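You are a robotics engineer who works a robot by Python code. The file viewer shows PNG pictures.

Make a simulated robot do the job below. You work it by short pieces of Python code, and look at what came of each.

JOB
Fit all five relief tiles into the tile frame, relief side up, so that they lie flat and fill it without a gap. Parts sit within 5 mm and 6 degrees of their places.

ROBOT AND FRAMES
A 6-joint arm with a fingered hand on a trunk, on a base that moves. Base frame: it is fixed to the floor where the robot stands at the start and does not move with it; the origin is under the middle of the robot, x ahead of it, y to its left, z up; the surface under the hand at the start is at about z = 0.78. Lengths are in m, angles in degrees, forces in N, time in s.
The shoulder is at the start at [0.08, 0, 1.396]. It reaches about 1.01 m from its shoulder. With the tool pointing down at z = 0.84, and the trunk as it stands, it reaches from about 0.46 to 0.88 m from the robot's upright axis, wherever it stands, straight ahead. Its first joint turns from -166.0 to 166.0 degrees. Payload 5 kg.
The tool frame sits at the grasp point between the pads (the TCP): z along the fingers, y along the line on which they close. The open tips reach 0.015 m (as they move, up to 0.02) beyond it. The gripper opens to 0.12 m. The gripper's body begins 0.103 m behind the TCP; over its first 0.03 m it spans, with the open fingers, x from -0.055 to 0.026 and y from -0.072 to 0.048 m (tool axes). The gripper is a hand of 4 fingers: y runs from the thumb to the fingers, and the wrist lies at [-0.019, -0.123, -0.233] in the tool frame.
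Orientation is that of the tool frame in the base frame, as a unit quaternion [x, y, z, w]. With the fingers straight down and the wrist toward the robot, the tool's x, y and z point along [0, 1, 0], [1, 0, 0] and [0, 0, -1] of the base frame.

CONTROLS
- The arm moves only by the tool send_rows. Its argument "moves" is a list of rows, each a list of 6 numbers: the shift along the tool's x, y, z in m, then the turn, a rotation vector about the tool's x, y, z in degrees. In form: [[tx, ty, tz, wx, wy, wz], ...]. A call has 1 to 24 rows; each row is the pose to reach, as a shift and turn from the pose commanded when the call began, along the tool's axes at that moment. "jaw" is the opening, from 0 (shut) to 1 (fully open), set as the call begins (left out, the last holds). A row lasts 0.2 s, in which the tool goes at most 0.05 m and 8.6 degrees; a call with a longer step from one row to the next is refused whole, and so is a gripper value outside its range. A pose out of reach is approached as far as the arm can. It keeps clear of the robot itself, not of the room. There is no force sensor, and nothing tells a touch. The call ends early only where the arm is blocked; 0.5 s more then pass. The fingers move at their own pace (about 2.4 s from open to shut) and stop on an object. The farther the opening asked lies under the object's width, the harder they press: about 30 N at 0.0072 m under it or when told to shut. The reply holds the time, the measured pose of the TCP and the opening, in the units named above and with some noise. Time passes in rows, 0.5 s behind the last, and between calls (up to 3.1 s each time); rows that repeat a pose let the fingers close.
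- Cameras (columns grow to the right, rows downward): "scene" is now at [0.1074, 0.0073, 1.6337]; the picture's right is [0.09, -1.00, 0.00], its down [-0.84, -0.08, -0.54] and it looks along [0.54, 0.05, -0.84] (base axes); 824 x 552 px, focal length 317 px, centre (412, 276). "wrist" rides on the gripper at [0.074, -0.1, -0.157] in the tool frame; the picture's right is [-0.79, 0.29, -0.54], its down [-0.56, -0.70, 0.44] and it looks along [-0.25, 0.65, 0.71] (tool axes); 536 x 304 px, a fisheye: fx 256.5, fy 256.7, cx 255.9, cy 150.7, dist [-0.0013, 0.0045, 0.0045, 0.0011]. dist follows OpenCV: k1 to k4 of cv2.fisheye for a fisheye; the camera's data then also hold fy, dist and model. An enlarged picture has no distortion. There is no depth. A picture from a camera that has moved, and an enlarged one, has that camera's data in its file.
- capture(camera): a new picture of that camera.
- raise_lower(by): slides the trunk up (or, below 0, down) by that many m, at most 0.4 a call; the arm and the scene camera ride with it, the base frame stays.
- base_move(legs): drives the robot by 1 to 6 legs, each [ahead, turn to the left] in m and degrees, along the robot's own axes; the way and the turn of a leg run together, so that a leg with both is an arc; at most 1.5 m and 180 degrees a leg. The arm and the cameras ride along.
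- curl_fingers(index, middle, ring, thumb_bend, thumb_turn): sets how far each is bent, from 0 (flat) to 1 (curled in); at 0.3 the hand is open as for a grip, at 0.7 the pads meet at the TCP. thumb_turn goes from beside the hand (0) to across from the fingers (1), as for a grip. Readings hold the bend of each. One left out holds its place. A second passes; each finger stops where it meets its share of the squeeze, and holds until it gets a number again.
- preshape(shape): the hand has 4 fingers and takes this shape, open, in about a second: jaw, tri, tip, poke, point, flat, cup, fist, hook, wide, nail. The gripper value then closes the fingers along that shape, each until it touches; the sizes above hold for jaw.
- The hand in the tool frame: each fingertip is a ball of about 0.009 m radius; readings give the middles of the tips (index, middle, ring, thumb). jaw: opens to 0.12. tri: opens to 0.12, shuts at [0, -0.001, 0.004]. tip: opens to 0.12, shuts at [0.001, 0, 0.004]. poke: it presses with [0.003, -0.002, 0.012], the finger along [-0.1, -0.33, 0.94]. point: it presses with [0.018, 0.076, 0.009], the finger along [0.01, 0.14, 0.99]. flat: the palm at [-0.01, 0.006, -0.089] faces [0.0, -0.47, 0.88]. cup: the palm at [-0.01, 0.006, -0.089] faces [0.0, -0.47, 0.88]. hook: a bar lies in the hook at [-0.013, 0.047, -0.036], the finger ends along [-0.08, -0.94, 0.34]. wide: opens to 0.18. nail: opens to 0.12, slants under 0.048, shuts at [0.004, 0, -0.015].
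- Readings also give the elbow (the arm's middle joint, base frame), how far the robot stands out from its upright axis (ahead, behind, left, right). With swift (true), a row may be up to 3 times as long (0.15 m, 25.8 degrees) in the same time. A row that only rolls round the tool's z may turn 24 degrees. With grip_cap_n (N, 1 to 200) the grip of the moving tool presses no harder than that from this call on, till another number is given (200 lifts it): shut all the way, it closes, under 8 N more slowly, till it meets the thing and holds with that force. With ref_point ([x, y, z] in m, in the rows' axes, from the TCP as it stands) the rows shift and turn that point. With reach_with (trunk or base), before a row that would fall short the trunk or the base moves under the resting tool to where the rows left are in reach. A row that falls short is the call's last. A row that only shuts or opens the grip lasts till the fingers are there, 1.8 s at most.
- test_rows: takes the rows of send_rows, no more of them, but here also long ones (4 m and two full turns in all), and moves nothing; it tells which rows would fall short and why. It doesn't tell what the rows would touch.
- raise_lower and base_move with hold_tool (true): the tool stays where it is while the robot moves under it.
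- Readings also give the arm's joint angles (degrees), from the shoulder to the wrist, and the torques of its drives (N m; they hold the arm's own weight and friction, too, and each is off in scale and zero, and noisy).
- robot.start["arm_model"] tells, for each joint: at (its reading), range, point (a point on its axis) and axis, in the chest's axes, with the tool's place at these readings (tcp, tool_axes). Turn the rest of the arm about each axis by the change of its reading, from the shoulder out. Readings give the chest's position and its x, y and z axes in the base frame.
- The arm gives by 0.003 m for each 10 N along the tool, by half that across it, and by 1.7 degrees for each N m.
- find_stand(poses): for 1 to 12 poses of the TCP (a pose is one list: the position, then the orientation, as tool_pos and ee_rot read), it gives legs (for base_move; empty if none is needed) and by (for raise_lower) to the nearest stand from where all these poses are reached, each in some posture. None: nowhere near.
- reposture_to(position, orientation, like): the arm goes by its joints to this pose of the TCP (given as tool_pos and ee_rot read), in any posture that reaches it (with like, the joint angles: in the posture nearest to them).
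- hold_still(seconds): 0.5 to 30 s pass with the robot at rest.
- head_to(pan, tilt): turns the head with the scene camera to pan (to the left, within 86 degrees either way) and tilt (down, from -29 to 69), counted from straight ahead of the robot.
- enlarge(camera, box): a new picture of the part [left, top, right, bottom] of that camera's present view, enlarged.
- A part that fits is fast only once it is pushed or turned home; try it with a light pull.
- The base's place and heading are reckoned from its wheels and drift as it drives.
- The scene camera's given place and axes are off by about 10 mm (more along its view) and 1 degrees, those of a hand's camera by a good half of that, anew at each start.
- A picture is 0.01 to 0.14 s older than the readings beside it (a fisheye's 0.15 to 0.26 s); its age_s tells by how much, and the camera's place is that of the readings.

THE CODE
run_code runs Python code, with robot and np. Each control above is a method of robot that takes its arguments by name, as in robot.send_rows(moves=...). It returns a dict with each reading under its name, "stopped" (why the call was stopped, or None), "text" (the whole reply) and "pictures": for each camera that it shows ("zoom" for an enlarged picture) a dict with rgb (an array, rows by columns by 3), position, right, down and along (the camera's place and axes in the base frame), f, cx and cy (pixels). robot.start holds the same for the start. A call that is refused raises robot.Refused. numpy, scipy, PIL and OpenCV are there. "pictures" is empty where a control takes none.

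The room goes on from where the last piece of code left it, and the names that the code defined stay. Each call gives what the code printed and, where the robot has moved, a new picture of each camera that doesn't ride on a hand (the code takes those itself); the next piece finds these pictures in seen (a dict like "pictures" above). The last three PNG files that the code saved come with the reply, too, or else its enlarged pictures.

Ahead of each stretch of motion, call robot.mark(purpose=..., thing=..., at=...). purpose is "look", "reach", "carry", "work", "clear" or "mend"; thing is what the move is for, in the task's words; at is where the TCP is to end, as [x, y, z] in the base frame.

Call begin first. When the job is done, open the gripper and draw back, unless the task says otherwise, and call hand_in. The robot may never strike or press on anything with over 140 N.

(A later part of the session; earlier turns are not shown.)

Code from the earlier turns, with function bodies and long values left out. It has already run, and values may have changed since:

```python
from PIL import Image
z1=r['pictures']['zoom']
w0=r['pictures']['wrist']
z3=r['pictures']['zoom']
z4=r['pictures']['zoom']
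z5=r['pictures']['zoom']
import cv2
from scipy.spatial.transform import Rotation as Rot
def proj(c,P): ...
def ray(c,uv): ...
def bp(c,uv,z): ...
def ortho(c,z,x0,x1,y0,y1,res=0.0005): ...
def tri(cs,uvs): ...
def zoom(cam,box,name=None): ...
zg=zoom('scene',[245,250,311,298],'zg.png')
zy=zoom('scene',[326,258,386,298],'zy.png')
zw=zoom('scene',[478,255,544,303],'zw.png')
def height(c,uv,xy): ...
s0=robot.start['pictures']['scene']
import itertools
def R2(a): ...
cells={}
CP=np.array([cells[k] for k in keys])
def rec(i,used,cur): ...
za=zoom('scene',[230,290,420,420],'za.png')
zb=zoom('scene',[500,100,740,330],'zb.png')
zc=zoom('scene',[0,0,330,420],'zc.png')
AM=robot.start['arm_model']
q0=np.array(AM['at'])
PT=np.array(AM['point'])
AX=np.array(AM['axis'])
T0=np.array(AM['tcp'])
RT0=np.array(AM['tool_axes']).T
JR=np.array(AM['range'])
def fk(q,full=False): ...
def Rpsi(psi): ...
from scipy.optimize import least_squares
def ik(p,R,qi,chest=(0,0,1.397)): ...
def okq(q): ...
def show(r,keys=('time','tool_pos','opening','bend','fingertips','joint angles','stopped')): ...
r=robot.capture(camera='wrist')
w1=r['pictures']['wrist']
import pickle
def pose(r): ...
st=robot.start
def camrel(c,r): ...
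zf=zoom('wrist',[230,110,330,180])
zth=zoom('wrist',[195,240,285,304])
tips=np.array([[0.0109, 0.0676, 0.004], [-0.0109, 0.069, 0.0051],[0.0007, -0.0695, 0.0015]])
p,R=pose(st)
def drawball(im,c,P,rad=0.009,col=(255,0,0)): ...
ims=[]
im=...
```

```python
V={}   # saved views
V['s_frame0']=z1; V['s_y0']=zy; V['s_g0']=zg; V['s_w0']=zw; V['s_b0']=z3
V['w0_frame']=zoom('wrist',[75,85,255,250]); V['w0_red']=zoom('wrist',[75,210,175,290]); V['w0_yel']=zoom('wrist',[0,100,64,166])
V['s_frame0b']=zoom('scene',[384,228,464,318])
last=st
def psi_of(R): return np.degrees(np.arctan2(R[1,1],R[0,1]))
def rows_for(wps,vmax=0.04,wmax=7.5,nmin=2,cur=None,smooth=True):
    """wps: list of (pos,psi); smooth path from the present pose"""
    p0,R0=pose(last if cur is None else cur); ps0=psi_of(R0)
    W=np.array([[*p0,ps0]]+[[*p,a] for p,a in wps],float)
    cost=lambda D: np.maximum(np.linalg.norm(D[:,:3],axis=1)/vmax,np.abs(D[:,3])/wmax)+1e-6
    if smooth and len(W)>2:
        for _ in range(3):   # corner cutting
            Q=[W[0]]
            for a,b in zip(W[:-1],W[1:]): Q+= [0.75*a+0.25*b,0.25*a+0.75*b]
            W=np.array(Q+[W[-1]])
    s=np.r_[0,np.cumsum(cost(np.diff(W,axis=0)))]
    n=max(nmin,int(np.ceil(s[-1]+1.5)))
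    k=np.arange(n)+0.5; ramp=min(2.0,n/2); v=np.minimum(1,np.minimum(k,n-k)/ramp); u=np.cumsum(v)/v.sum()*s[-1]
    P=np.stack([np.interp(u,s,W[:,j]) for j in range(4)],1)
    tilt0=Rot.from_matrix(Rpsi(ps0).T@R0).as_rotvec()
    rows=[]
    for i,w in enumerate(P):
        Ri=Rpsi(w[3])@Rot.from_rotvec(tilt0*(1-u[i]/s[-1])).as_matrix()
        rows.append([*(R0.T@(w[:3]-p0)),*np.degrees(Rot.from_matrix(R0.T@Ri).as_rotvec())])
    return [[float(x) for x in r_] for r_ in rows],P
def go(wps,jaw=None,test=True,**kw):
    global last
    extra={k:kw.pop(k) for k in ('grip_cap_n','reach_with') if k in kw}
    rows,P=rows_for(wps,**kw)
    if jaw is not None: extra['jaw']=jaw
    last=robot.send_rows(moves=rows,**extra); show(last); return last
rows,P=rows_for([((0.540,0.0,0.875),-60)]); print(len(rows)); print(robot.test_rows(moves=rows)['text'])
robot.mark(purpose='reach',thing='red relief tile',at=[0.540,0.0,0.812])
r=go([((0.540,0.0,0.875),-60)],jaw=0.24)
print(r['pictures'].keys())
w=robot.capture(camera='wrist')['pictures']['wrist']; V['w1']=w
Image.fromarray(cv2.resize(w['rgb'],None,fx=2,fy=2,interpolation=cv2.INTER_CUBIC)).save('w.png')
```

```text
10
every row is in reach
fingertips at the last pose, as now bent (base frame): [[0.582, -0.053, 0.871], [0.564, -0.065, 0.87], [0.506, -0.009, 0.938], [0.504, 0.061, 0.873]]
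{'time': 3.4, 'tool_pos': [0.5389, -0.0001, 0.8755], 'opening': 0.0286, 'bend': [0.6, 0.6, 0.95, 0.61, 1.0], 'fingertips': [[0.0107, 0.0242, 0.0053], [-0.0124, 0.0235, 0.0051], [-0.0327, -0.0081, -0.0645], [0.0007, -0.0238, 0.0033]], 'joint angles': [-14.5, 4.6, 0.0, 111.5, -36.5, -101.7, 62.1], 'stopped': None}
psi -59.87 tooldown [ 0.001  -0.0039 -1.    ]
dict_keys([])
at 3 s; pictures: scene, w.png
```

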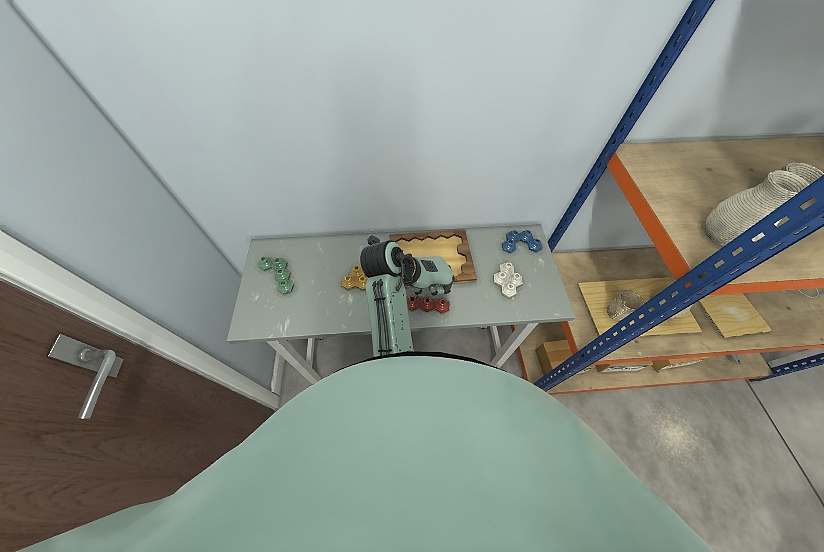

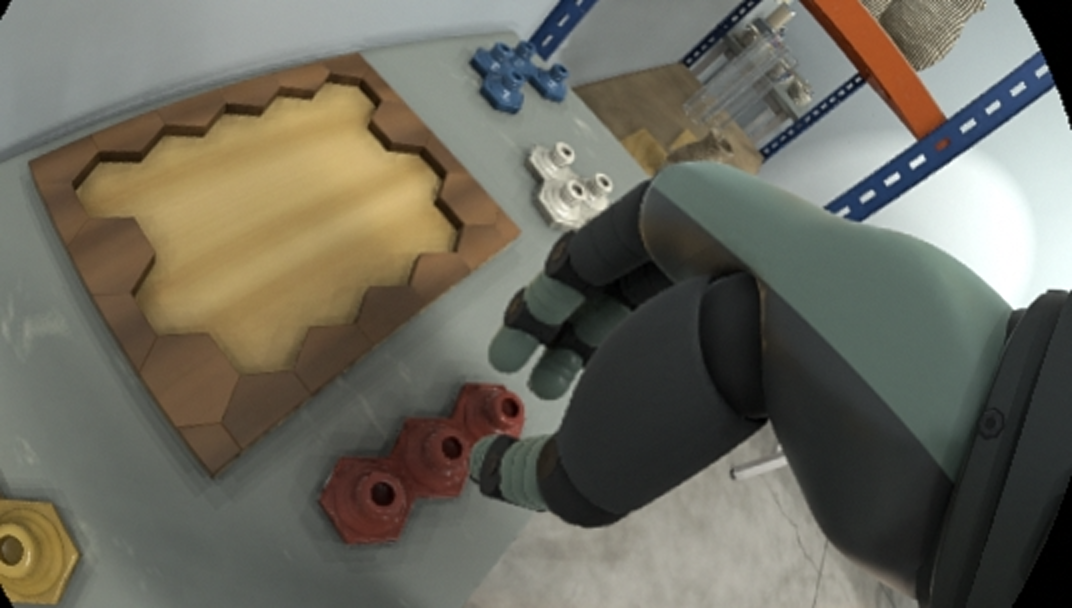

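```python
V['w1_frameL']=zoom('wrist',[10,60,160,245]); V['w1_frameR']=zoom('wrist',[120,20,270,190])
V['w1_red']=zoom('wrist',[155,170,275,280],'a.png'); V['w1_bw']=zoom('wrist',[225,10,325,120],'b.png')
V['s_b1']=zoom('scene',[488,218,556,264]); V['s_w1']=zoom('scene',[478,255,544,303]); V['s_frame1']=zoom('scene',[395,225,485,320],'c.png')
pickle.dump(V,open('V.pkl','wb'))
```

```text
at 3 s; pictures: a.png, b.png, c.png
```

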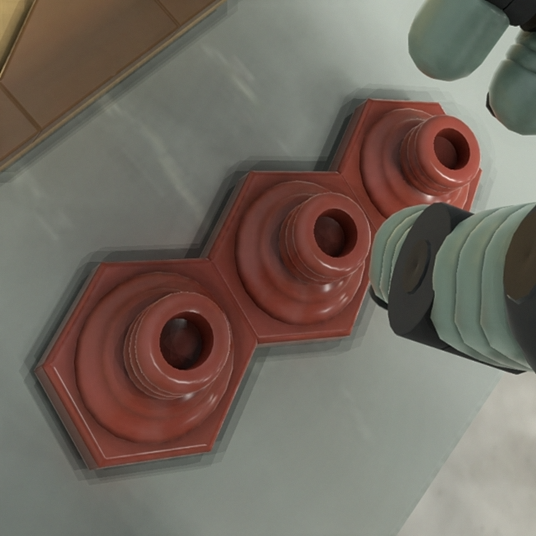

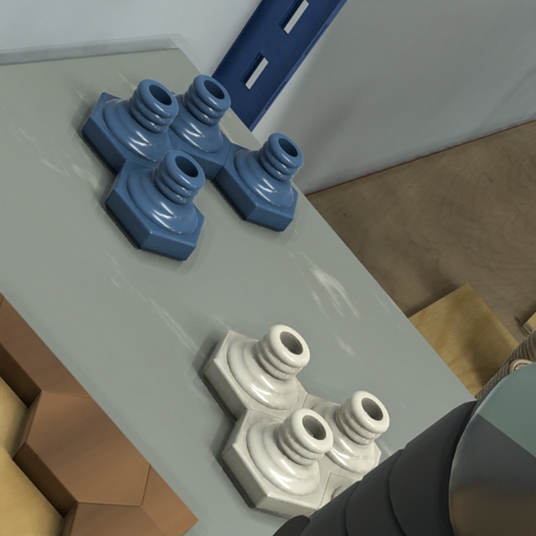

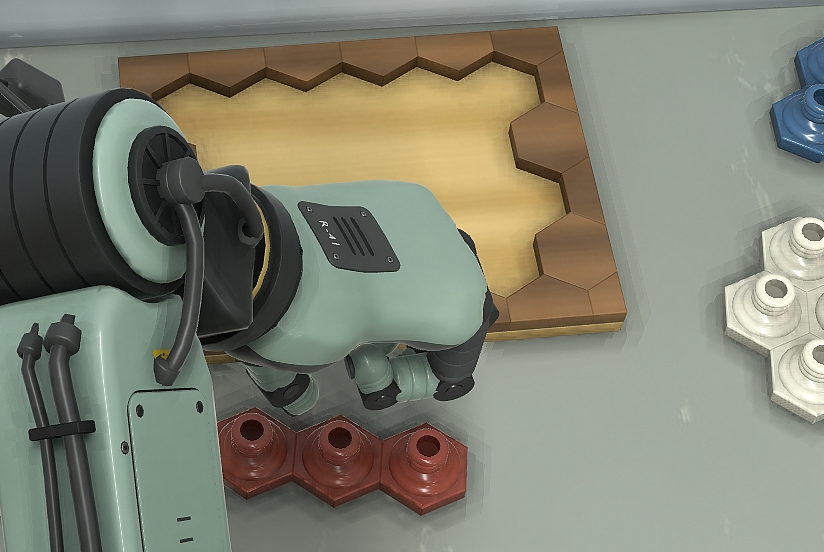

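```python
from scipy.ndimage import map_coordinates, gaussian_filter, gaussian_filter1d
V['w0_z4']=z4; V['w0_z5']=z5
def corr(c,x):
    Rc=np.stack([c['right'],c['down'],c['along']],1)
    Rn=Rc@Rot.from_rotvec(x[3:6]).as_matrix()
    d=dict(c); d['position']=c['position']+Rc@x[:3]; d['right'],d['down'],d['along']=Rn.T
    return d
obs=[('s_frame0','FL',(184,100)),('s_frame0','NL',(204,361)),('s_frame1','FL',(119,58)),('s_frame1','FR',(558,26)),('s_frame1','NR',(626,313)),
('w0_z4','FL',(241,91)),('w0_z4','FR',(496,215)),('w0_z4','NR',(464,405)),('w0_z4','NL',(99,297)),
('w1','FL',(14.3,80.3)),('w1','FR',(178.8,26.3)),('w1','NR',(259.8,115.8)),('w1','NL',(106.3,236.3))]
for v,L in [('s_frame0',[(298,421),(374,428),(451,436)]),('w0_z4',[(140,408),(213,443),(283,476)]),('w1_red',[(186,341),(335,233),(451,149)])]:
    obs+=[(v,'red%d'%i,u) for i,u in enumerate(L)]
obs+=[('w1_bw','blue%d'%i,u) for i,u in enumerate([(287,148),(214,89)])]+[('s_b0','blue%d'%i,u) for i,u in enumerate([(458,159),(400,104)])]
obs+=[('w1_bw','white%d'%i,u) for i,u in enumerate([(291,343),(314,428),(372,409)])]+[('s_w0','white%d'%i,u) for i,u in enumerate([(389,115),(316,227),(484,240)])]
obs+=[('w0_z5','yellow%d'%i,u) for i,u in enumerate([(217,45),(168,51),(208,72)])]+[('s_y0','yellow%d'%i,u) for i,u in enumerate([(420,138),(298,279),(499,286)])]
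pn=sorted({o[1] for o in obs})
init={n:bp(V[[o for o in obs if o[1]==n][0][0]],[o for o in obs if o[1]==n][0][2],0.8)[:2] for n in pn}
def res(x):
    out=[]
    for v,n,u in obs:
        c=corr(V[v],x[:6] if v[0]=='w' else x[6:12]); i=pn.index(n)
        P=np.r_[x[14+2*i:16+2*i],x[12] if n[0] in 'FN' else x[13]]
        out+=list((proj(c,P)-u)/max(0.5,c['f']/1000))
    out+=list(x[:3]/0.004)+list(x[3:6]/0.008)+list(x[6:9]/0.01)+list(x[9:12]/0.015)
    return np.array(out)
x0=np.r_[np.zeros(12),0.795,0.81,np.concatenate([init[n] for n in pn])]
s=least_squares(res,x0,x_scale=0.001); xb=s.x
print('wrist',xb[:3].round(4),np.degrees(xb[3:6]).round(2),'scene',xb[6:9].round(4),np.degrees(xb[9:12]).round(2),'z',xb[12:14].round(4))
print({n:xb[14+2*i:16+2*i].round(4).tolist() for i,n in enumerate(pn)}); print(s.fun.round(1))
```

```text
wrist [-0.0015 -0.0008 -0.0013] [0.17 0.03 0.02] scene [-0.0023 -0.0057  0.0072] [-1.04  0.39 -0.5 ] z [0.7976 0.8102]
{'FL': [0.7761, 0.1428], 'FR': [0.8277, -0.1087], 'NL': [0.5833, 0.1038], 'NR': [0.6368, -0.148], 'blue0': [0.7932, -0.3442], 'blue1': [0.8282, -0.3173], 'red0': [0.5387, 0.0431], 'red1': [0.5386, -0.0011], 'red2': [0.5387, -0.046], 'white0': [0.6883, -0.2455], 'white1': [0.6498, -0.2239], 'white2': [0.6504, -0.2685], 'yellow0': [0.6269, 0.2224], 'yellow1': [0.5895, 0.2438], 'yellow2': [0.5904, 0.1986]}
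[-0.6  0.6 -0.1 -2.9 -0.5  0.5 -0.6 -0.1  0.6 -1.5  1.8 -0.2  0.4  0.7
 -0.7  0.9  0.5 -0.9 -1.1  1.7 -0.8 -0.3 -0.6 -0.9  1.4  2.3 -0.5  0.4
 -0.5  0.5 -0.1 -0.1 -0.3  0.4  0.3  0.3 -1.4 -0.3 -0.2 -0.5 -0.3 -0.
  1.1 -1.2  0.1 -0.2 -0.3  0.  -0.1  0.3  0.4  0.3 -0.1  0.1 -0.1 -0.1
 -0.4  0.1  0.1  0.   0.1  0.3  0.4  0.3 -0.2 -1.1 -0.   0.5  0.1 -0.7
  1.1  1.  -0.3 -0.7  0.4  1.  -0.4 -0.2 -0.3  0.4  0.1  0.  -0.2 -0.6
  0.7 -1.2  0.5 -0.6]
at 3 s; pictures: none, as the robot has not moved
```

```python
S3=np.sqrt(3)
NB=[np.array([np.cos(a),np.sin(a)]) for a in np.radians(30+60*np.arange(6))]
def outline(C):
    E=[]
    for c_ in C:
        for n in NB:
            if np.linalg.norm(C-(c_+n),axis=1).min()>0.2: E.append((c_+n/2,n))
    return E
FE=outline(CP)
ts=np.linspace(-0.19,0.19,5)
FI_p=np.array([m+t*np.array([-n[1],n[0]]) for m,n in FE for t in ts]); FI_n=np.array([n for m,n in FE for t in ts])
SOL={'yellow':[(0,0),(0,1),(1,0)],'red':[(0,2),(0,3),(0,4)],'green':[(2,1),(1,1),(1,2),(1,3)],'blue':[(2,0),(3,0),(3,1),(2,2)],'white':[(2,3),(2,4),(3,2),(3,3)]}
TC={n:np.array([cells[k] for k in v]) for n,v in SOL.items()}; TM={n:v.mean(0) for n,v in TC.items()}; TL={n:TC[n]-TM[n] for n in TC}
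def frame_pts(F):
    # F: x,y,ang,z,P,c
    p=(FI_p*F[4]+FI_n*F[5])@R2(F[2]).T+F[:2]; n=FI_n@R2(F[2]).T
    return np.c_[p,np.full(len(p),F[3])],np.c_[n,np.zeros(len(p))]
th=np.linspace(0,2*np.pi,20,endpoint=False); CIR=np.c_[np.cos(th),np.sin(th)]
def knobs(n,T,P): return TL[n]*P@R2(T[2]).T+T[:2]
def hole_pts(n,T,P,z,rh):
    k=knobs(n,T,P); p=(k[:,None]+CIR[None]*rh).reshape(-1,2); nn=np.tile(CIR,(len(k),1))
    return np.c_[p,np.full(len(p),z)],np.c_[nn,np.zeros(len(p))]
def colour_ok(kind,rgb):
    r_,g,b=rgb[...,0],rgb[...,1],rgb[...,2]
    if kind=='frame': return (r_>1.15*g)&(r_<1.7*g)&(g>1.05*b)&(r_>45)&(g<150)
    if kind=='red': return (r_>1.3*g)&(r_>50)
    if kind=='yellow': return (r_>1.4*b)&(g>1.25*b)&(r_>80)
    if kind=='green': return (g>1.15*r_)&(g>1.08*b)&(g>70)
    if kind=='blue': return (b>1.3*r_)&(b>60)
    if kind=='white': return (r_>140)&(r_>=b)&(r_<1.3*b)&(r_>0.96*g)
def find_edges(c,Pts,N,kind,rng):
    """N points outwards (to the solid top face). returns idx, image point, image normal, px/m"""
    img=c['rgb'].astype(float); H,W_=img.shape[:2]
    uv=proj(c,Pts); T_=np.cross(N,[0,0,1.]) if np.abs(N[:,2]).max()<1e-6 else np.cross(N,c.get('up',[0,0,1.]))
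    t=proj(c,Pts+T_*1e-4)-uv; t/=np.linalg.norm(t,axis=1,keepdims=True); n=np.c_[-t[:,1],t[:,0]]
    dn=((proj(c,Pts+N*1e-4)-uv)*n).sum(1)/1e-4; n*=np.sign(dn)[:,None]; sc=np.abs(dn)
    view=c['position']-Pts; wallvis=(view*N).sum(1)/np.linalg.norm(view,axis=1)  # <0: inner wall is seen
    out=[]
    for i in range(len(Pts)):
        if (Pts[i]-c['position'])@c['along']<0.02: continue
        R_=max(2.0,rng*sc[i]); m=R_+3
        if not(m<uv[i,0]<W_-m-1 and m<uv[i,1]<H-m-1): continue
        s_=np.arange(-R_-2,R_+2.01,0.25); q=uv[i]+s_[:,None]*n[i]
        pr=np.mean([np.stack([map_coordinates(img[...,k],[q[:,1]+o*t[i,1],q[:,0]+o*t[i,0]],order=1) for k in range(3)],1) for o in (-1,0,1)],0)
        L=pr.mean(1) if kind!='blue' else pr[:,1:].mean(1)
        g=gaussian_filter1d(L,3,order=1,mode='nearest')*4
        if kind=='frame':
            if wallvis[i]>0.03: g=-g
            elif wallvis[i]>-0.18: continue
        g[:8]=0; g[-8:]=0; j=int(g.argmax())
        if g[j]<2.5 or j<=8 or j>=len(g)-9: continue
        off=0.5*(g[j-1]-g[j+1])/(g[j-1]-2*g[j]+g[j+1]+1e-12)
        e=uv[i]+(s_[j]+off*0.25)*n[i]
        o_=e+n[i]*max(2,0.0012*sc[i]); i_=e-n[i]*max(2,0.0012*sc[i])
        if not(0<=o_[0]<W_-1 and 0<=o_[1]<H-1 and 0<=i_[0]<W_-1 and 0<=i_[1]<H-1): continue
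        if not colour_ok(kind,img[int(round(o_[1])),int(round(o_[0]))]): continue
        if kind=='frame':
            ci=img[int(round(i_[1])),int(round(i_[0]))]
            if not ci[0]>1.15*ci[2]: continue
        out.append((i,*e,*n[i],sc[i]))
    return np.array(out).reshape(-1,6)
def fit2(A,B):
    a=A-A.mean(0); b=B-B.mean(0); ang=np.degrees(np.arctan2((a[:,0]*b[:,1]-a[:,1]*b[:,0]).sum(),(a*b).sum()))
    return np.r_[B.mean(0)-R2(ang)@A.mean(0),ang],np.abs(a@R2(ang).T-b).max()
cs=lambda v: corr(V[v],xb[6:12])
KP={'green':bp(cs('s_g0'),[(243,104),(401,119),(435,245),(469,376)],0.8102),'yellow':bp(cs('s_y0'),[(420,138),(298,279),(499,286)],0.8102),
'white':bp(cs('s_w0'),[(389,115),(316,227),(484,240),(410,357)],0.8102),'red':bp(cs('s_frame0'),[(298,421),(374,428),(451,436)],0.8102),
'blue':bp(corr(V['w1_bw'],xb[:6]),[(287,148),(214,89),(160,94),(186,166)],0.8102)}
TP={}
want={'green':72,'yellow':-53,'white':-50,'red':11,'blue':-176}
for n in KP:
    best=[]
    for pm in itertools.permutations(range(len(KP[n]))):
        T,e=fit2(TL[n]*0.0445,KP[n][list(pm),:2])
        if e<0.004: best.append((abs((11.8-T[2]-want[n]+180)%360-180),T,e))
    best.sort(key=lambda t:t[0]); TP[n]=best[0][1]; print(n,best[0])
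```

```text
green (np.float64(0.33044576929324876), array([  0.60121804,   0.46972047, -60.53044577]), np.float64(0.0006415414968151747))
yellow (np.float64(1.1199573329054147), array([ 0.6027552 ,  0.22209734, 63.68004267]), np.float64(0.00047053507762244776))
white (np.float64(1.1577156805465734), array([ 0.65048428, -0.24585114, 60.64228432]), np.float64(0.0006857025242310022))
red (np.float64(1.153779152818288), array([ 0.53901156, -0.0015674 , -0.35377915]), np.float64(0.00019511197965804694))
blue (np.float64(0.14346417479555384), array([   0.80617255,   -0.29807776, -172.34346417]), np.float64(0.0007198184784624126))
at 3 s; pictures: none, as the robot has not moved
```

```python
NM=['red','yellow','green','white','blue']
X=np.r_[xb[:12],0.706,-0.0025,11.8,0.7976,0.0447,0.0005, 0.0445,0.8102,0.0057,np.concatenate([TP[n] for n in NM])]
USE={'s_frame0b':['frame','red'],'s_frame1':['frame','red'],'s_y0':['yellow'],'s_g0':['green'],'s_w0':['white'],'s_b1':['blue'],
     'w0_frame':['frame'],'w0_red':['red'],'w0_yel':['yellow'],'w1_frameL':['frame'],'w1_frameR':['frame'],'w1_red':['red'],'w1_bw':['blue','white']}
def camX(v,X): return corr(V[v],X[:6] if v[0]=='w' else X[6:12])
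def model(k,X):
    if k=='frame': return frame_pts(X[12:18])
    i=21+3*NM.index(k); return hole_pts(k,X[i:i+3],X[18],X[19],X[20])
def adjust(X,USE,rngs=(0.003,0.002,0.0012),verbose=True):
    for rng in rngs:
        M=[(v,k,find_edges(camX(v,X),*model(k,X),k,rng)) for v in USE for k in USE[v]]
        M=[m for m in M if len(m[2])>3]
        def res(x,split=False):
            out=[]; md={k:model(k,x)[0] for k in {m[1] for m in M}}
            for v,k,E in M:
                uv=proj(camX(v,x),md[k][E[:,0].astype(int)])
                out.append(((uv-E[:,1:3])*E[:,3:5]).sum(1)/E[:,5]/0.0004)
            if split: return out
            return np.concatenate(out+[x[:3]/0.004,x[3:6]/0.008,x[6:9]/0.01,x[9:12]/0.015,(x[12:]-X[12:])*1e-2])
        sc=np.full(len(X),0.001); sc[14]=1; sc[23::3]=1
        s=least_squares(res,X,x_scale=sc,loss='soft_l1'); X=s.x
    if verbose:
        for (v,k,E),r_ in zip(M,res(X,True)): print(v,k,len(E),'med|res| mm %.2f mean %.2f'%(np.median(np.abs(r_))*0.4,r_.mean()*0.4))
        print('wrist',X[:3].round(4),np.degrees(X[3:6]).round(2),'scene',X[6:9].round(4),np.degrees(X[9:12]).round(2))
        print('frame',X[12:18].round(5),'tile P,z,rh',X[18:21].round(5)); print({n:X[21+3*i:24+3*i].round(4).tolist() for i,n in enumerate(NM)})
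    return X,M
X,M=adjust(X,USE)
def draw(c,sets,name=None,scale=1):
    im=cv2.resize(c['rgb'],None,fx=scale,fy=scale,interpolation=cv2.INTER_CUBIC)
    for P_,col in sets:
        for u in (proj(c,P_)+0.5)*scale-0.5:
            if np.all(np.abs(u)<5000): cv2.circle(im,tuple(np.round(u*16).astype(int).tolist()),16,col,-1,cv2.LINE_AA,4)
    if name: Image.fromarray(im).save(name)
    return im
for v,nm in [('w1_frameL','a.png'),('w1_red','b.png'),('s_frame1','c.png')]:
    draw(camX(v,X),[(model(k,X)[0],(0,255,255)) for k in USE[v]],nm,1.5)
```

```text
s_frame0b frame 96 med|res| mm 0.07 mean -0.03
s_frame0b red 60 med|res| mm 0.06 mean -0.01
s_frame1 frame 92 med|res| mm 0.10 mean -0.02
s_frame1 red 60 med|res| mm 0.07 mean -0.00
s_y0 yellow 60 med|res| mm 0.06 mean -0.03
s_g0 green 80 med|res| mm 0.04 mean -0.03
s_w0 white 80 med|res| mm 0.05 mean -0.03
s_b1 blue 80 med|res| mm 0.04 mean -0.02
w0_frame frame 125 med|res| mm 0.07 mean 0.07
w0_red red 59 med|res| mm 0.08 mean -0.02
w0_yel yellow 60 med|res| mm 0.06 mean -0.02
w1_frameL frame 79 med|res| mm 0.10 mean 0.03
w1_frameR frame 78 med|res| mm 0.11 mean -0.01
w1_red red 60 med|res| mm 0.03 mean -0.02
w1_bw blue 80 med|res| mm 0.10 mean 0.11
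w1_bw white 60 med|res| mm 0.08 mean 0.07
wrist [ 0.0003  0.0008 -0.0017] [ 0.22 -0.24  0.3 ] scene [-0.0046  0.0015  0.0065] [-0.68  0.48 -0.38]
frame [ 7.038100e-01 -1.540000e-03  1.120234e+01  8.002600e-01  4.413000e-02
  4.700000e-04] tile P,z,rh [0.04413 0.8103  0.00592]
{'red': [0.5373, -0.0007, -0.0239], 'yellow': [0.6017, 0.223, 63.663], 'green': [0.601, 0.4706, -60.6423], 'white': [0.6485, -0.2451, 60.4238], 'blue': [0.8046, -0.298, -172.0765]}
at 3 s; pictures: a.png, b.png, c.png
```

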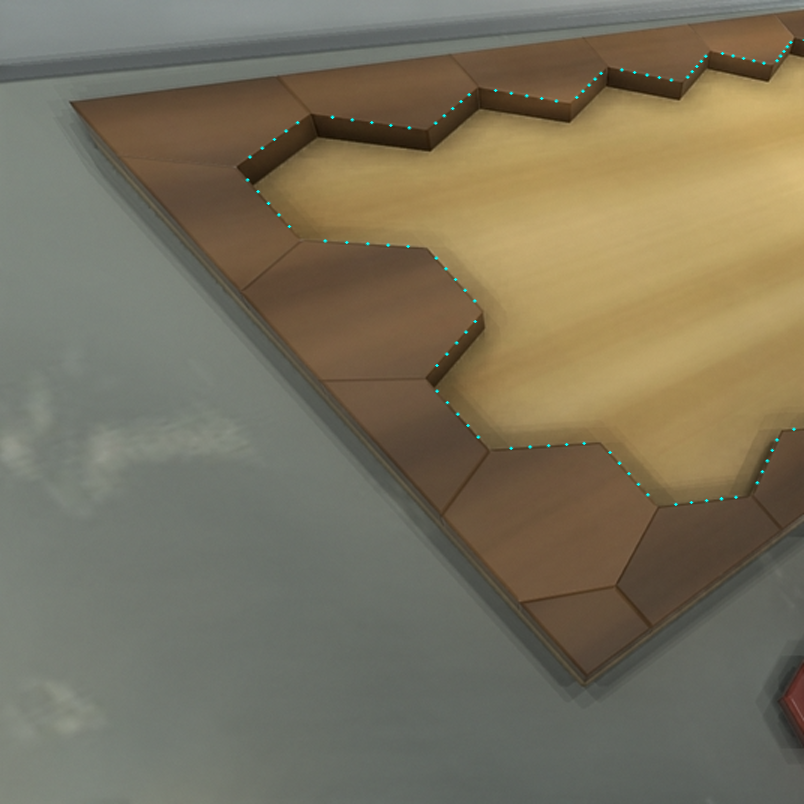

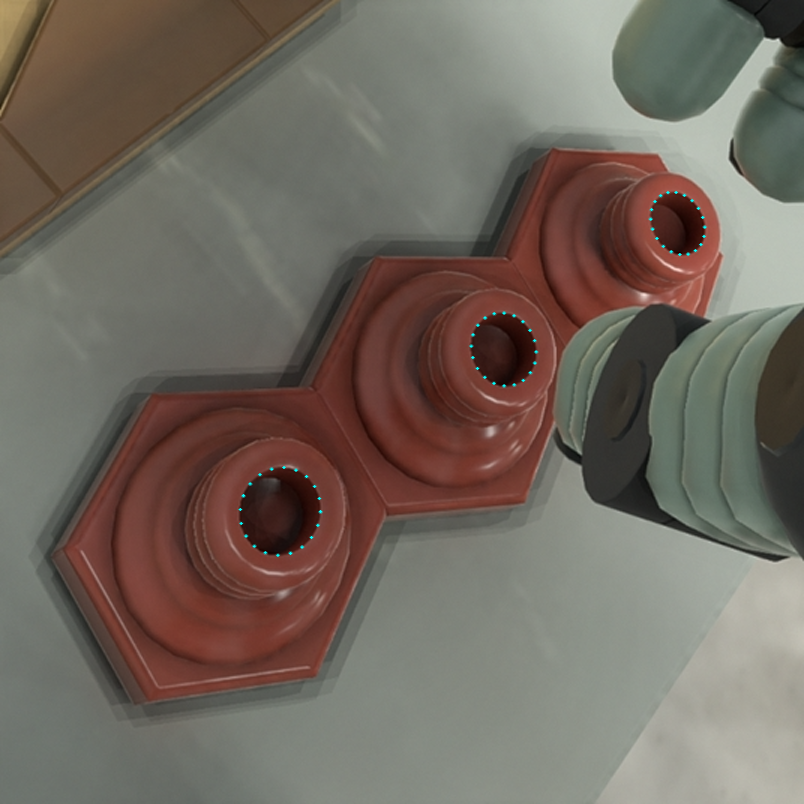

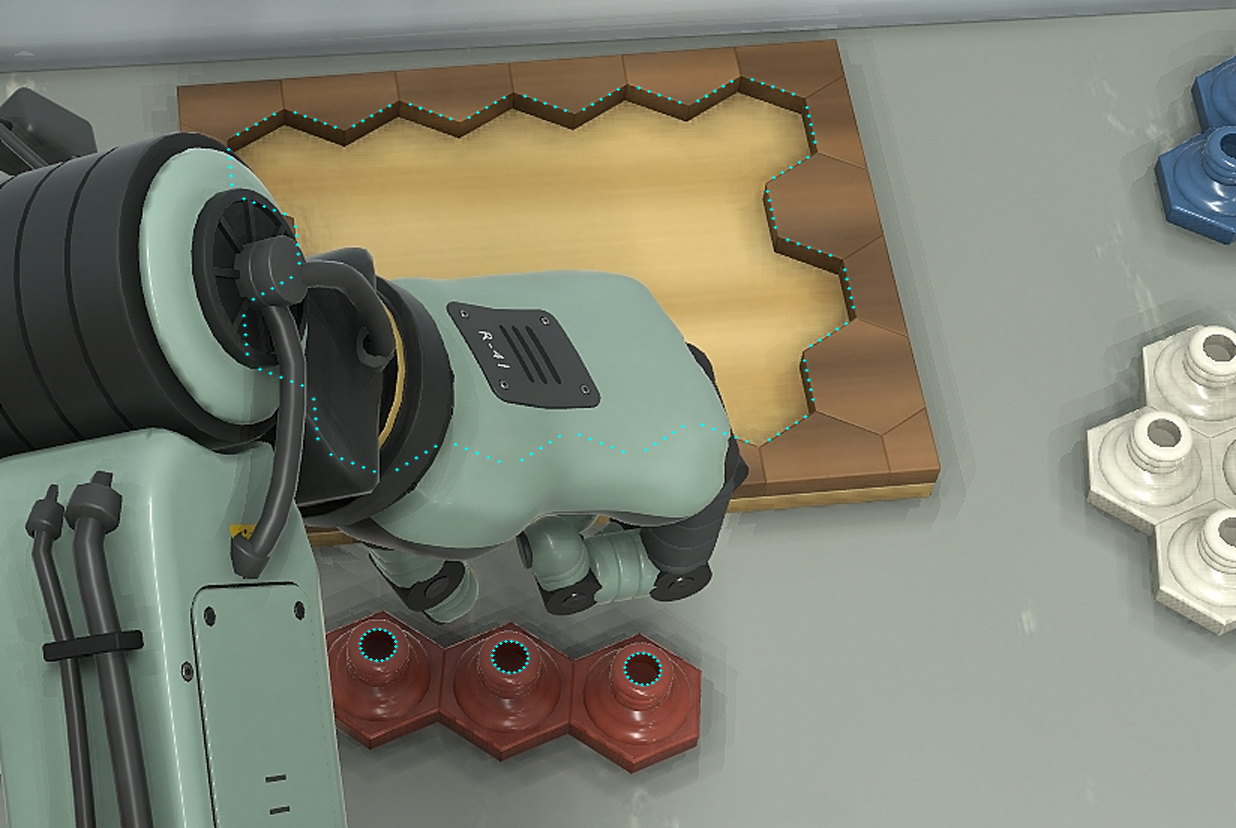

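```python
# pocket floor height from the foot of the visible walls
for v in ['w1_frameL','w1_frameR','s_frame1','w0_frame']:
    c=camX(v,X); Pn,N=frame_pts(X[12:18]); view=c['position']-Pn; vis=(view*N).sum(1)/np.linalg.norm(view,axis=1)<-0.35
    zs=np.arange(0.798,0.784,-0.0001); g=c['rgb'].astype(float).mean(2); est=[]
    for p in Pn[vis][2::5] if vis.sum()%5==0 else Pn[vis]:
        uv=proj(c,np.c_[np.tile(p[:2],(len(zs),1)),zs])
        if uv.min()<2 or uv[:,0].max()>g.shape[1]-2 or uv[:,1].max()>g.shape[0]-2: continue
        L=map_coordinates(g,[uv[:,1],uv[:,0]],order=1); d=gaussian_filter1d(L,3,order=1); est.append(zs[d.argmax()])
    print(v,np.percentile(est,[25,50,75]).round(4))
def tile_outline(n,T,P,z,ins=0.0):
    E=outline(TL[n]); tt=np.linspace(-0.28,0.28,12)
    p=np.array([(m+t*np.array([-k[1],k[0]]))*P-k*ins for m,k in E for t in tt])@R2(T[2]).T+T[:2]
    return np.c_[p,np.full(len(p),z)]
zr=zoom('wrist',[155,222,215,277]); V['w1_red1']=zr
c=camX('w1_red1',X); T=X[21:24]
draw(c,[(tile_outline('red',T,X[18],0.7905),(0,255,255)),(tile_outline('red',T,X[18],0.7825),(255,255,0))],'a.png',1.8)
T=X[24:27]; draw(camX('s_y0',X),[(tile_outline('yellow',T,X[18],0.7905),(0,255,255)),(tile_outline('yellow',T,X[18],0.7825),(255,0,0))],'b.png',1.5)
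V['w1_wh']=zoom('wrist',[258,66,312,118]); T=X[30:33]
draw(camX('w1_wh',X),[(tile_outline('white',T,X[18],0.7905),(0,255,255)),(tile_outline('white',T,X[18],0.7825),(255,0,0))],'c.png',1.8)
```

```text
w1_frameL [0.7903 0.7905 0.7905]
w1_frameR [0.7904 0.7906 0.7906]
s_frame1 [0.7902 0.7905 0.7907]
w0_frame [0.7904 0.7905 0.7909]
at 3 s; pictures: a.png, b.png, c.png
```

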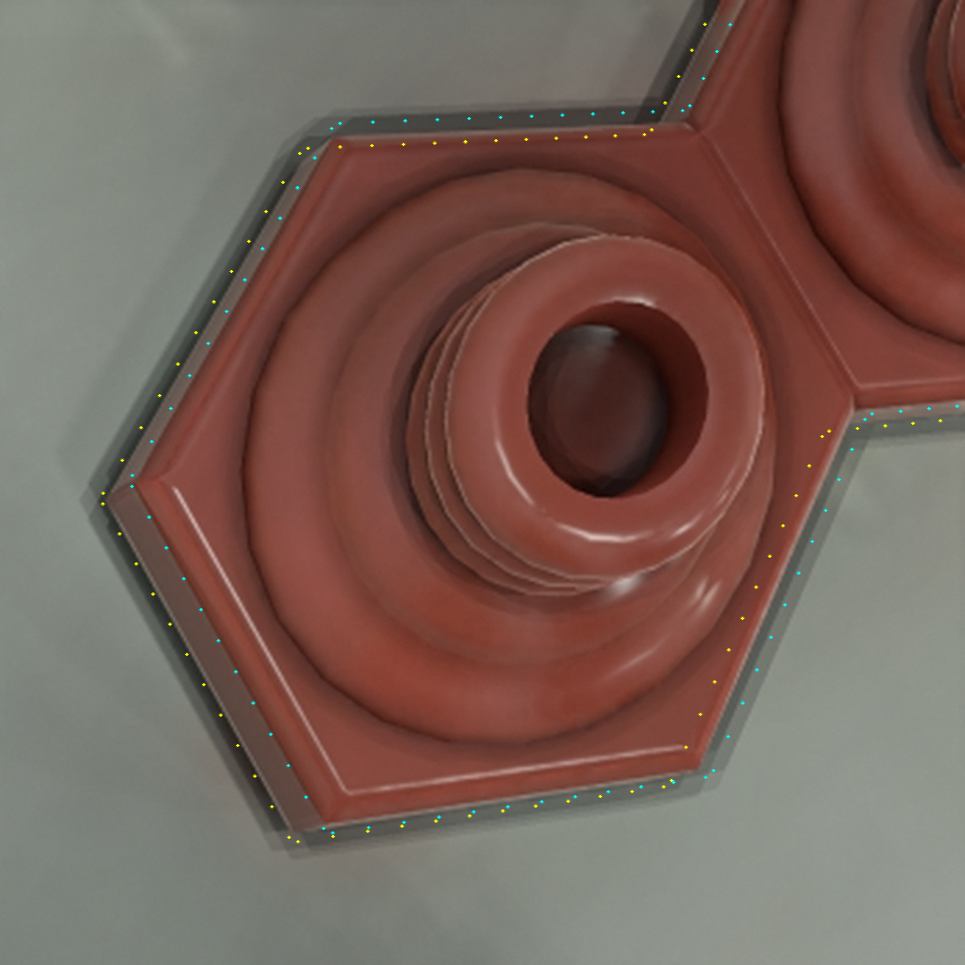

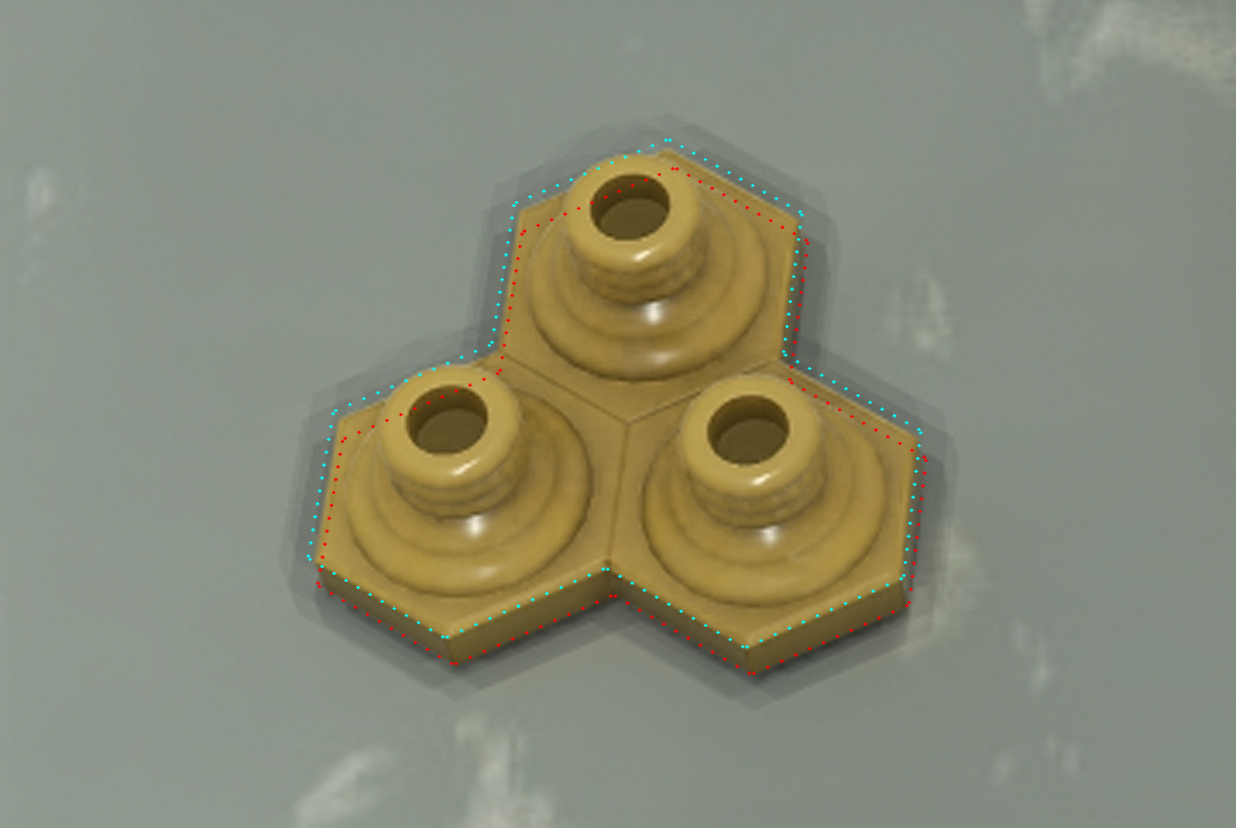

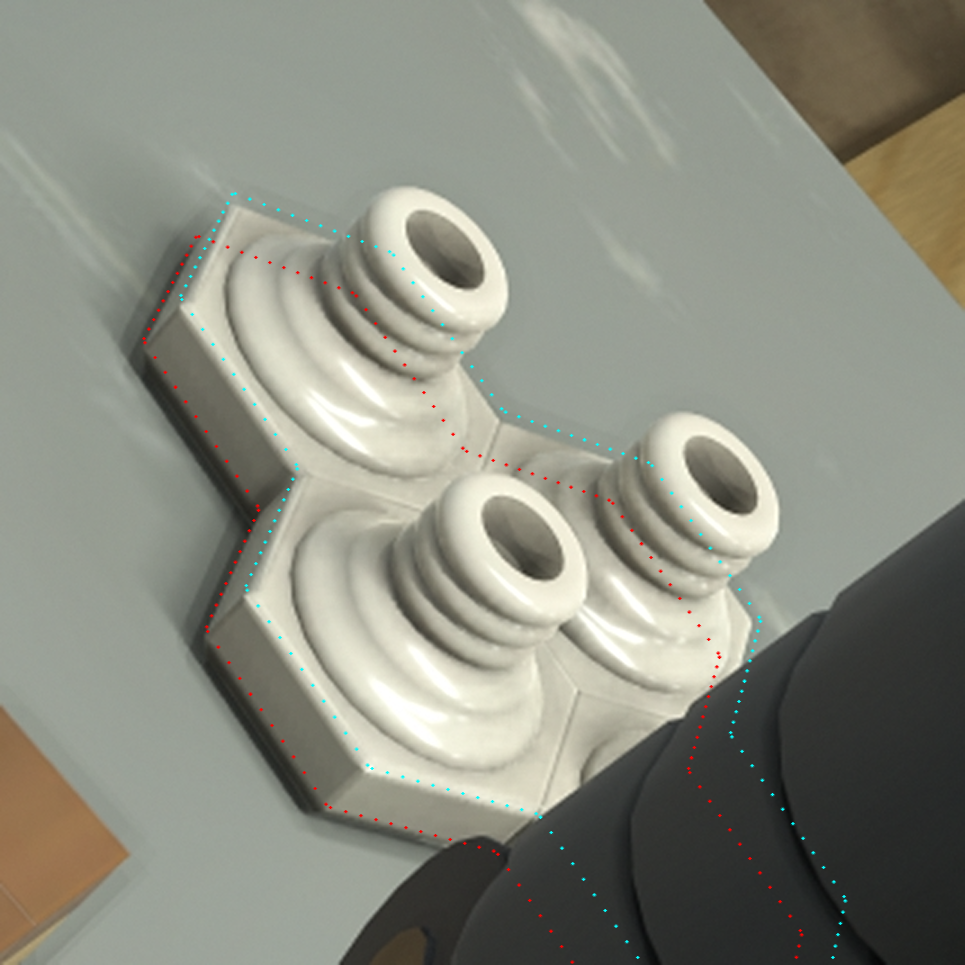

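```python
zf=zoom('wrist',[225,155,305,260]); c=corr(zf,X[:6]); im=c['rgb'].copy(); p,R=pose(last)
for t in np.array(last['fingertips'])[[0,1,3]]: drawball(im,c,p+R@t)
Image.fromarray(cv2.resize(im,None,fx=1.5,fy=1.5)).save('a.png')
print(last['tool_pos'],last['ee_rot'],camrel(zf,last)[0])
```

```text
[0.5389, -0.0001, 0.8755] [0.966, 0.26, 0.0, 0.002] [ 0.07576737 -0.1005457  -0.15746821]
at 3 s; pictures: a.png
```

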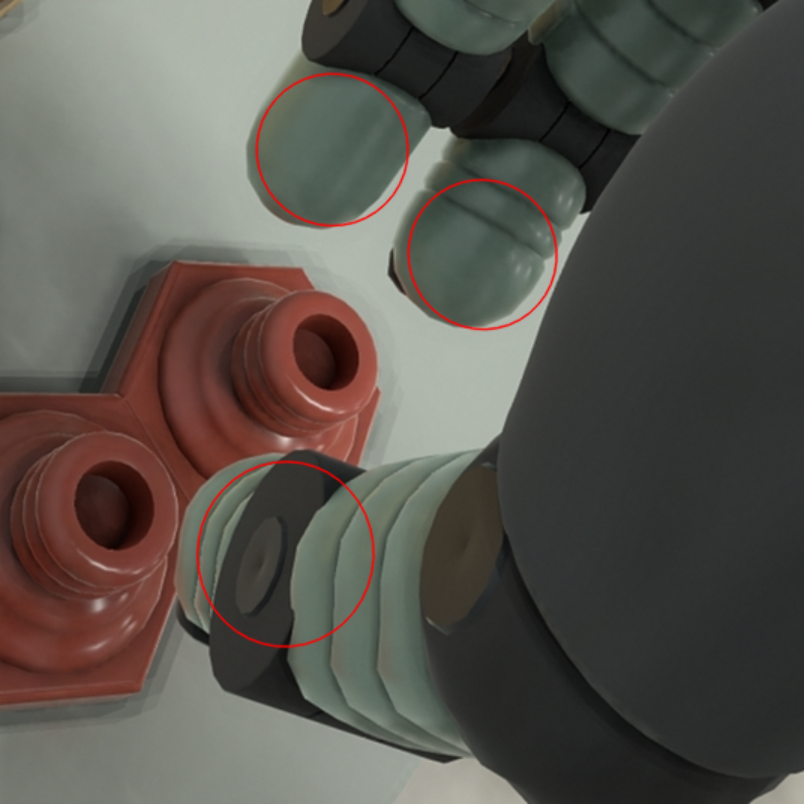

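```python
def tileT(n): i=21+3*NM.index(n); return X[i:i+3]
KOFF=np.array([-0.0008,0.0019,0])
def grasp_pos(n,k,psi,z=0.809,T=None):
    kn=knobs(n,tileT(n) if T is None else T,X[18])[k]; return np.r_[kn,z]-Rpsi(psi)@KOFF
g=grasp_pos('red',1,-60); print(g)
robot.mark(purpose='reach',thing='red relief tile',at=g.tolist())
r=go([(g+[0,0,0.03],-60),(g,-60)],jaw=0.21,vmax=0.02)
zf=zoom('wrist',[190,140,320,275]); c=corr(zf,X[:6]); 
im=draw(c,[(model('red',X)[0],(0,255,255))],'a.png',1.5)
zoom('scene',[395,265,470,320],'b.png');
```

```text
[0.53708205 0.0013002  0.809     ]
{'time': 4.9, 'tool_pos': [0.5382, 0.0034, 0.8221], 'opening': 0.0278, 'bend': [0.65, 0.67, 0.97, 0.6, 1.0], 'fingertips': [[0.0105, 0.0171, 0.0038], [-0.0123, 0.0171, 0.0023], [-0.0334, -0.0078, -0.0676], [-0.0016, -0.0206, 0.0028]], 'joint angles': [-14.4, 2.8, 0.0, 104.4, -35.3, -94.8, 67.5], 'stopped': None}
psi -59.98 tooldown [ 4.0e-04  6.3e-03 -1.0e+00]
at 5 s; pictures: scene, a.png, b.png
```

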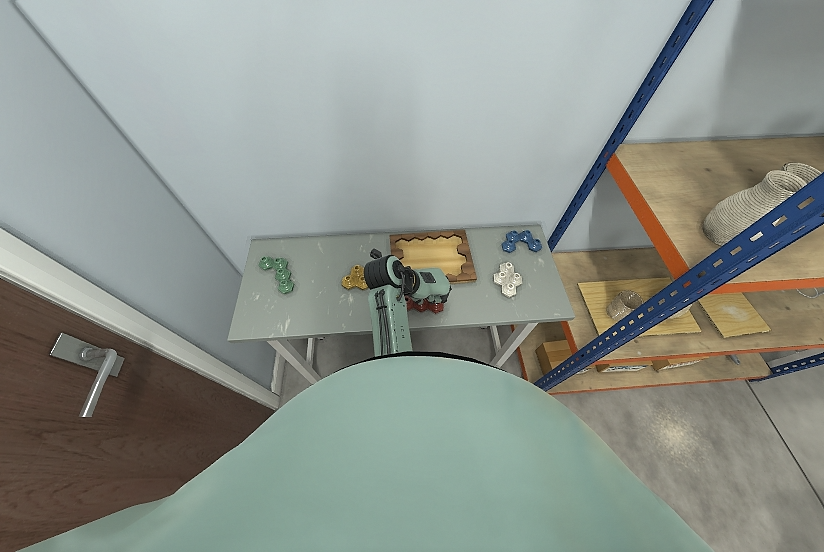

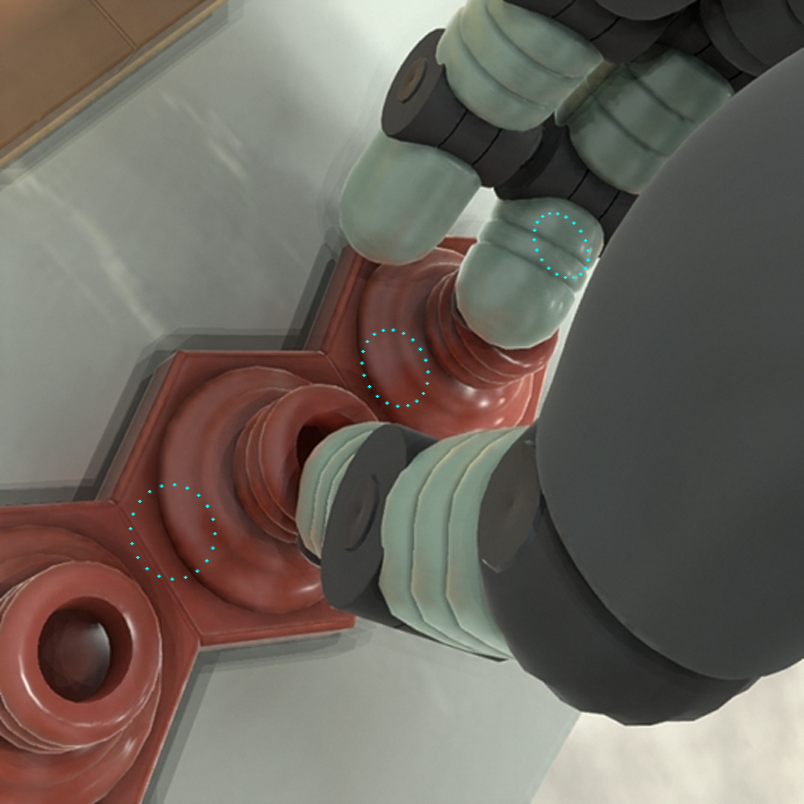

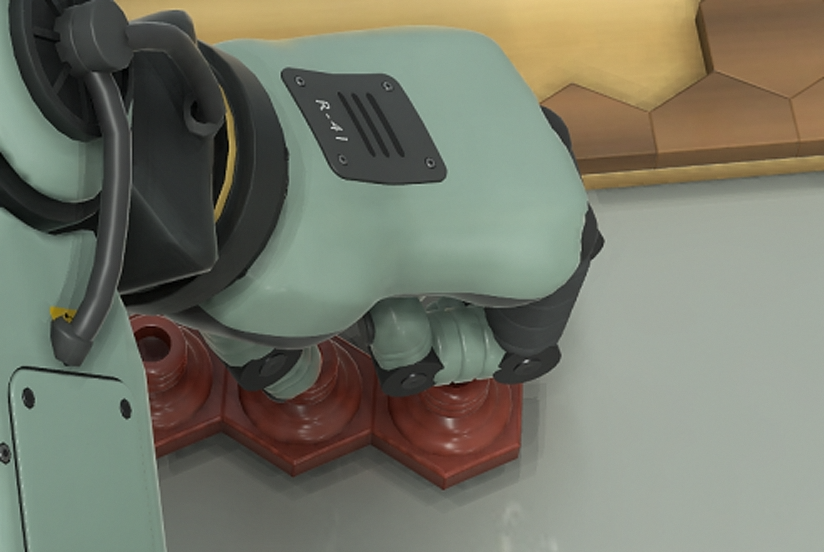

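```python
print(last['text'])
w=robot.capture(camera='wrist')['pictures']['wrist']; c=corr(w,X[:6])
draw(c,[(model('frame',X)[0],(0,255,255)),(model('red',X)[0],(0,255,255))],'a.png',2)
zs=zoom('scene',[395,225,485,320]); print(zs['position'],zs['along'])
draw(corr(zs,X[6:12]),[(model('frame',X)[0],(0,255,255)),(model('red',X)[0],(0,255,255))],'b.png',1.4)
c=corr(zf,X[:6]); print(bp(c,[(84/1.5,648/1.5)],0.8103), knobs('red',tileT('red'),X[18]))
rows,P=rows_for([(g+[0,0,0.03],-60),(g,-60)],vmax=0.02,cur={'tool_pos':[0.5389,-0.0001,0.8755],'ee_rot':[0.966,0.26,0.0,0.002]}); print(np.round(rows,4))
```

```text
time: 4.9
tool_pos: [0.5382, 0.0034, 0.8221]
ee_rot: [0.966, 0.259, 0.001, -0.003]
opening: 0.0278
shape: tri
bend: [0.65, 0.67, 0.97, 0.6, 1.0]
fingertips: [[0.0105, 0.0171, 0.0038], [-0.0123, 0.0171, 0.0023], [-0.0334, -0.0078, -0.0676], [-0.0016, -0.0206, 0.0028]]
joint angles: [-14.4, 2.8, 0.0, 104.4, -35.3, -94.8, 67.5]
joint torques: [1.85, -2.06, -0.9, -2.55, -0.62, -0.55, -0.08]
elbow: [0.1381, 0.0124, 0.9896]
joints allow a turn about the tool's z of: [40.0, -170.0]
trunk travel left (down, up): [-0.675, 0.165]
robot x, y, heading: [-0.0012, -0.0009, 0.1]
stands out: [0.587, 0.296, 0.338, 0.338]
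chest position: [-0.0042, 0.0009, 1.3962]
chest axes: [[1.0, 0.0002, 0.0027], [-0.0002, 1.0, -0.0003], [-0.0027, 0.0003, 1.0]]
head pan, tilt: [5.4, 57.5]
[0.1032 0.0078 1.6343] [ 0.5376  0.0506 -0.8417]
[[0.53232585 0.06087061 0.8103    ]] [[ 0.5373576   0.04338693]
 [ 0.53733923 -0.00074525]
 [ 0.53732085 -0.04487743]]
[[-1.000e-04 -3.000e-04  5.500e-03  1.850e-02  4.900e-03  1.950e-02]
 [-5.000e-04 -1.400e-03  2.210e-02  7.380e-02  1.960e-02  7.740e-02]
 [-8.000e-04 -2.200e-03  4.430e-02  1.476e-01  3.940e-02  1.250e-01]
 [-8.000e-04 -2.400e-03  6.090e-02  2.029e-01  5.430e-02  1.285e-01]
 [-8.000e-04 -2.400e-03  6.650e-02  2.213e-01  5.930e-02  1.285e-01]]
at 5 s; pictures: a.png, b.png
```

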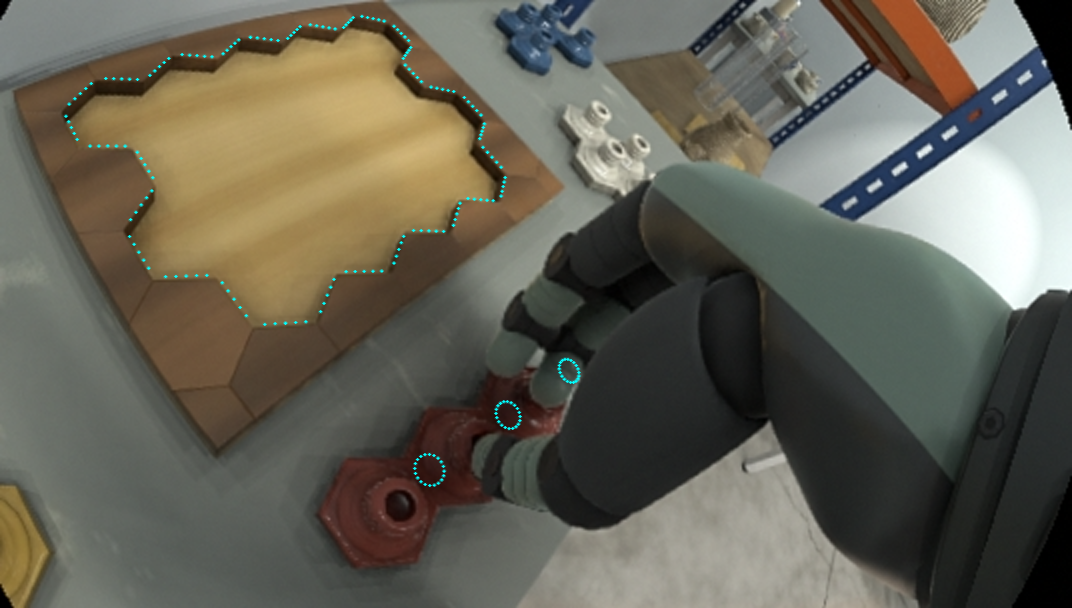

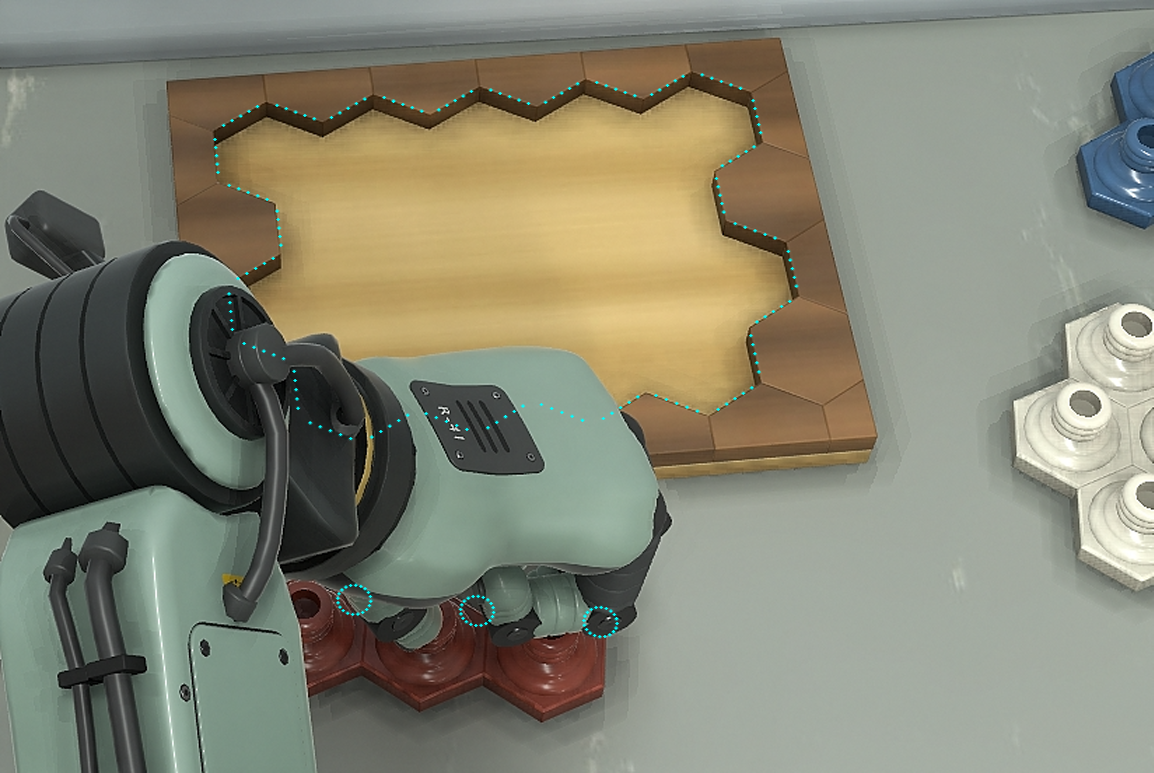

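```python
robot.mark(purpose='mend',thing='red relief tile',at=[0.537,0.001,0.836])
last=robot.send_rows(moves=[[0,0,-0.008,0,0,0],[0,0,-0.02,0,0,0],[0,0,-0.027,0,0,0]]); show(last)
zf=zoom('wrist',[150,150,300,295]); V['w2_red']=zf; c=corr(zf,X[:6])
im=draw(c,[],'a.png',1.5)
zoom('scene',[395,265,470,320],'b.png');
```

```text
{'time': 5.9, 'tool_pos': [0.5357, 0.0014, 0.8367], 'opening': 0.0254, 'bend': [0.61, 0.61, 0.95, 0.61, 1.0], 'fingertips': [[0.0106, 0.0214, 0.0053], [-0.0107, 0.0217, 0.0047], [-0.034, -0.0076, -0.0655], [0.0004, -0.0247, 0.0034]], 'joint angles': [-14.6, 2.9, 0.0, 106.9, -35.7, -97.2, 66.1], 'stopped': None}
psi -60.2 tooldown [-0.0024  0.0014 -1.    ]
at 6 s; pictures: scene, a.png, b.png
```

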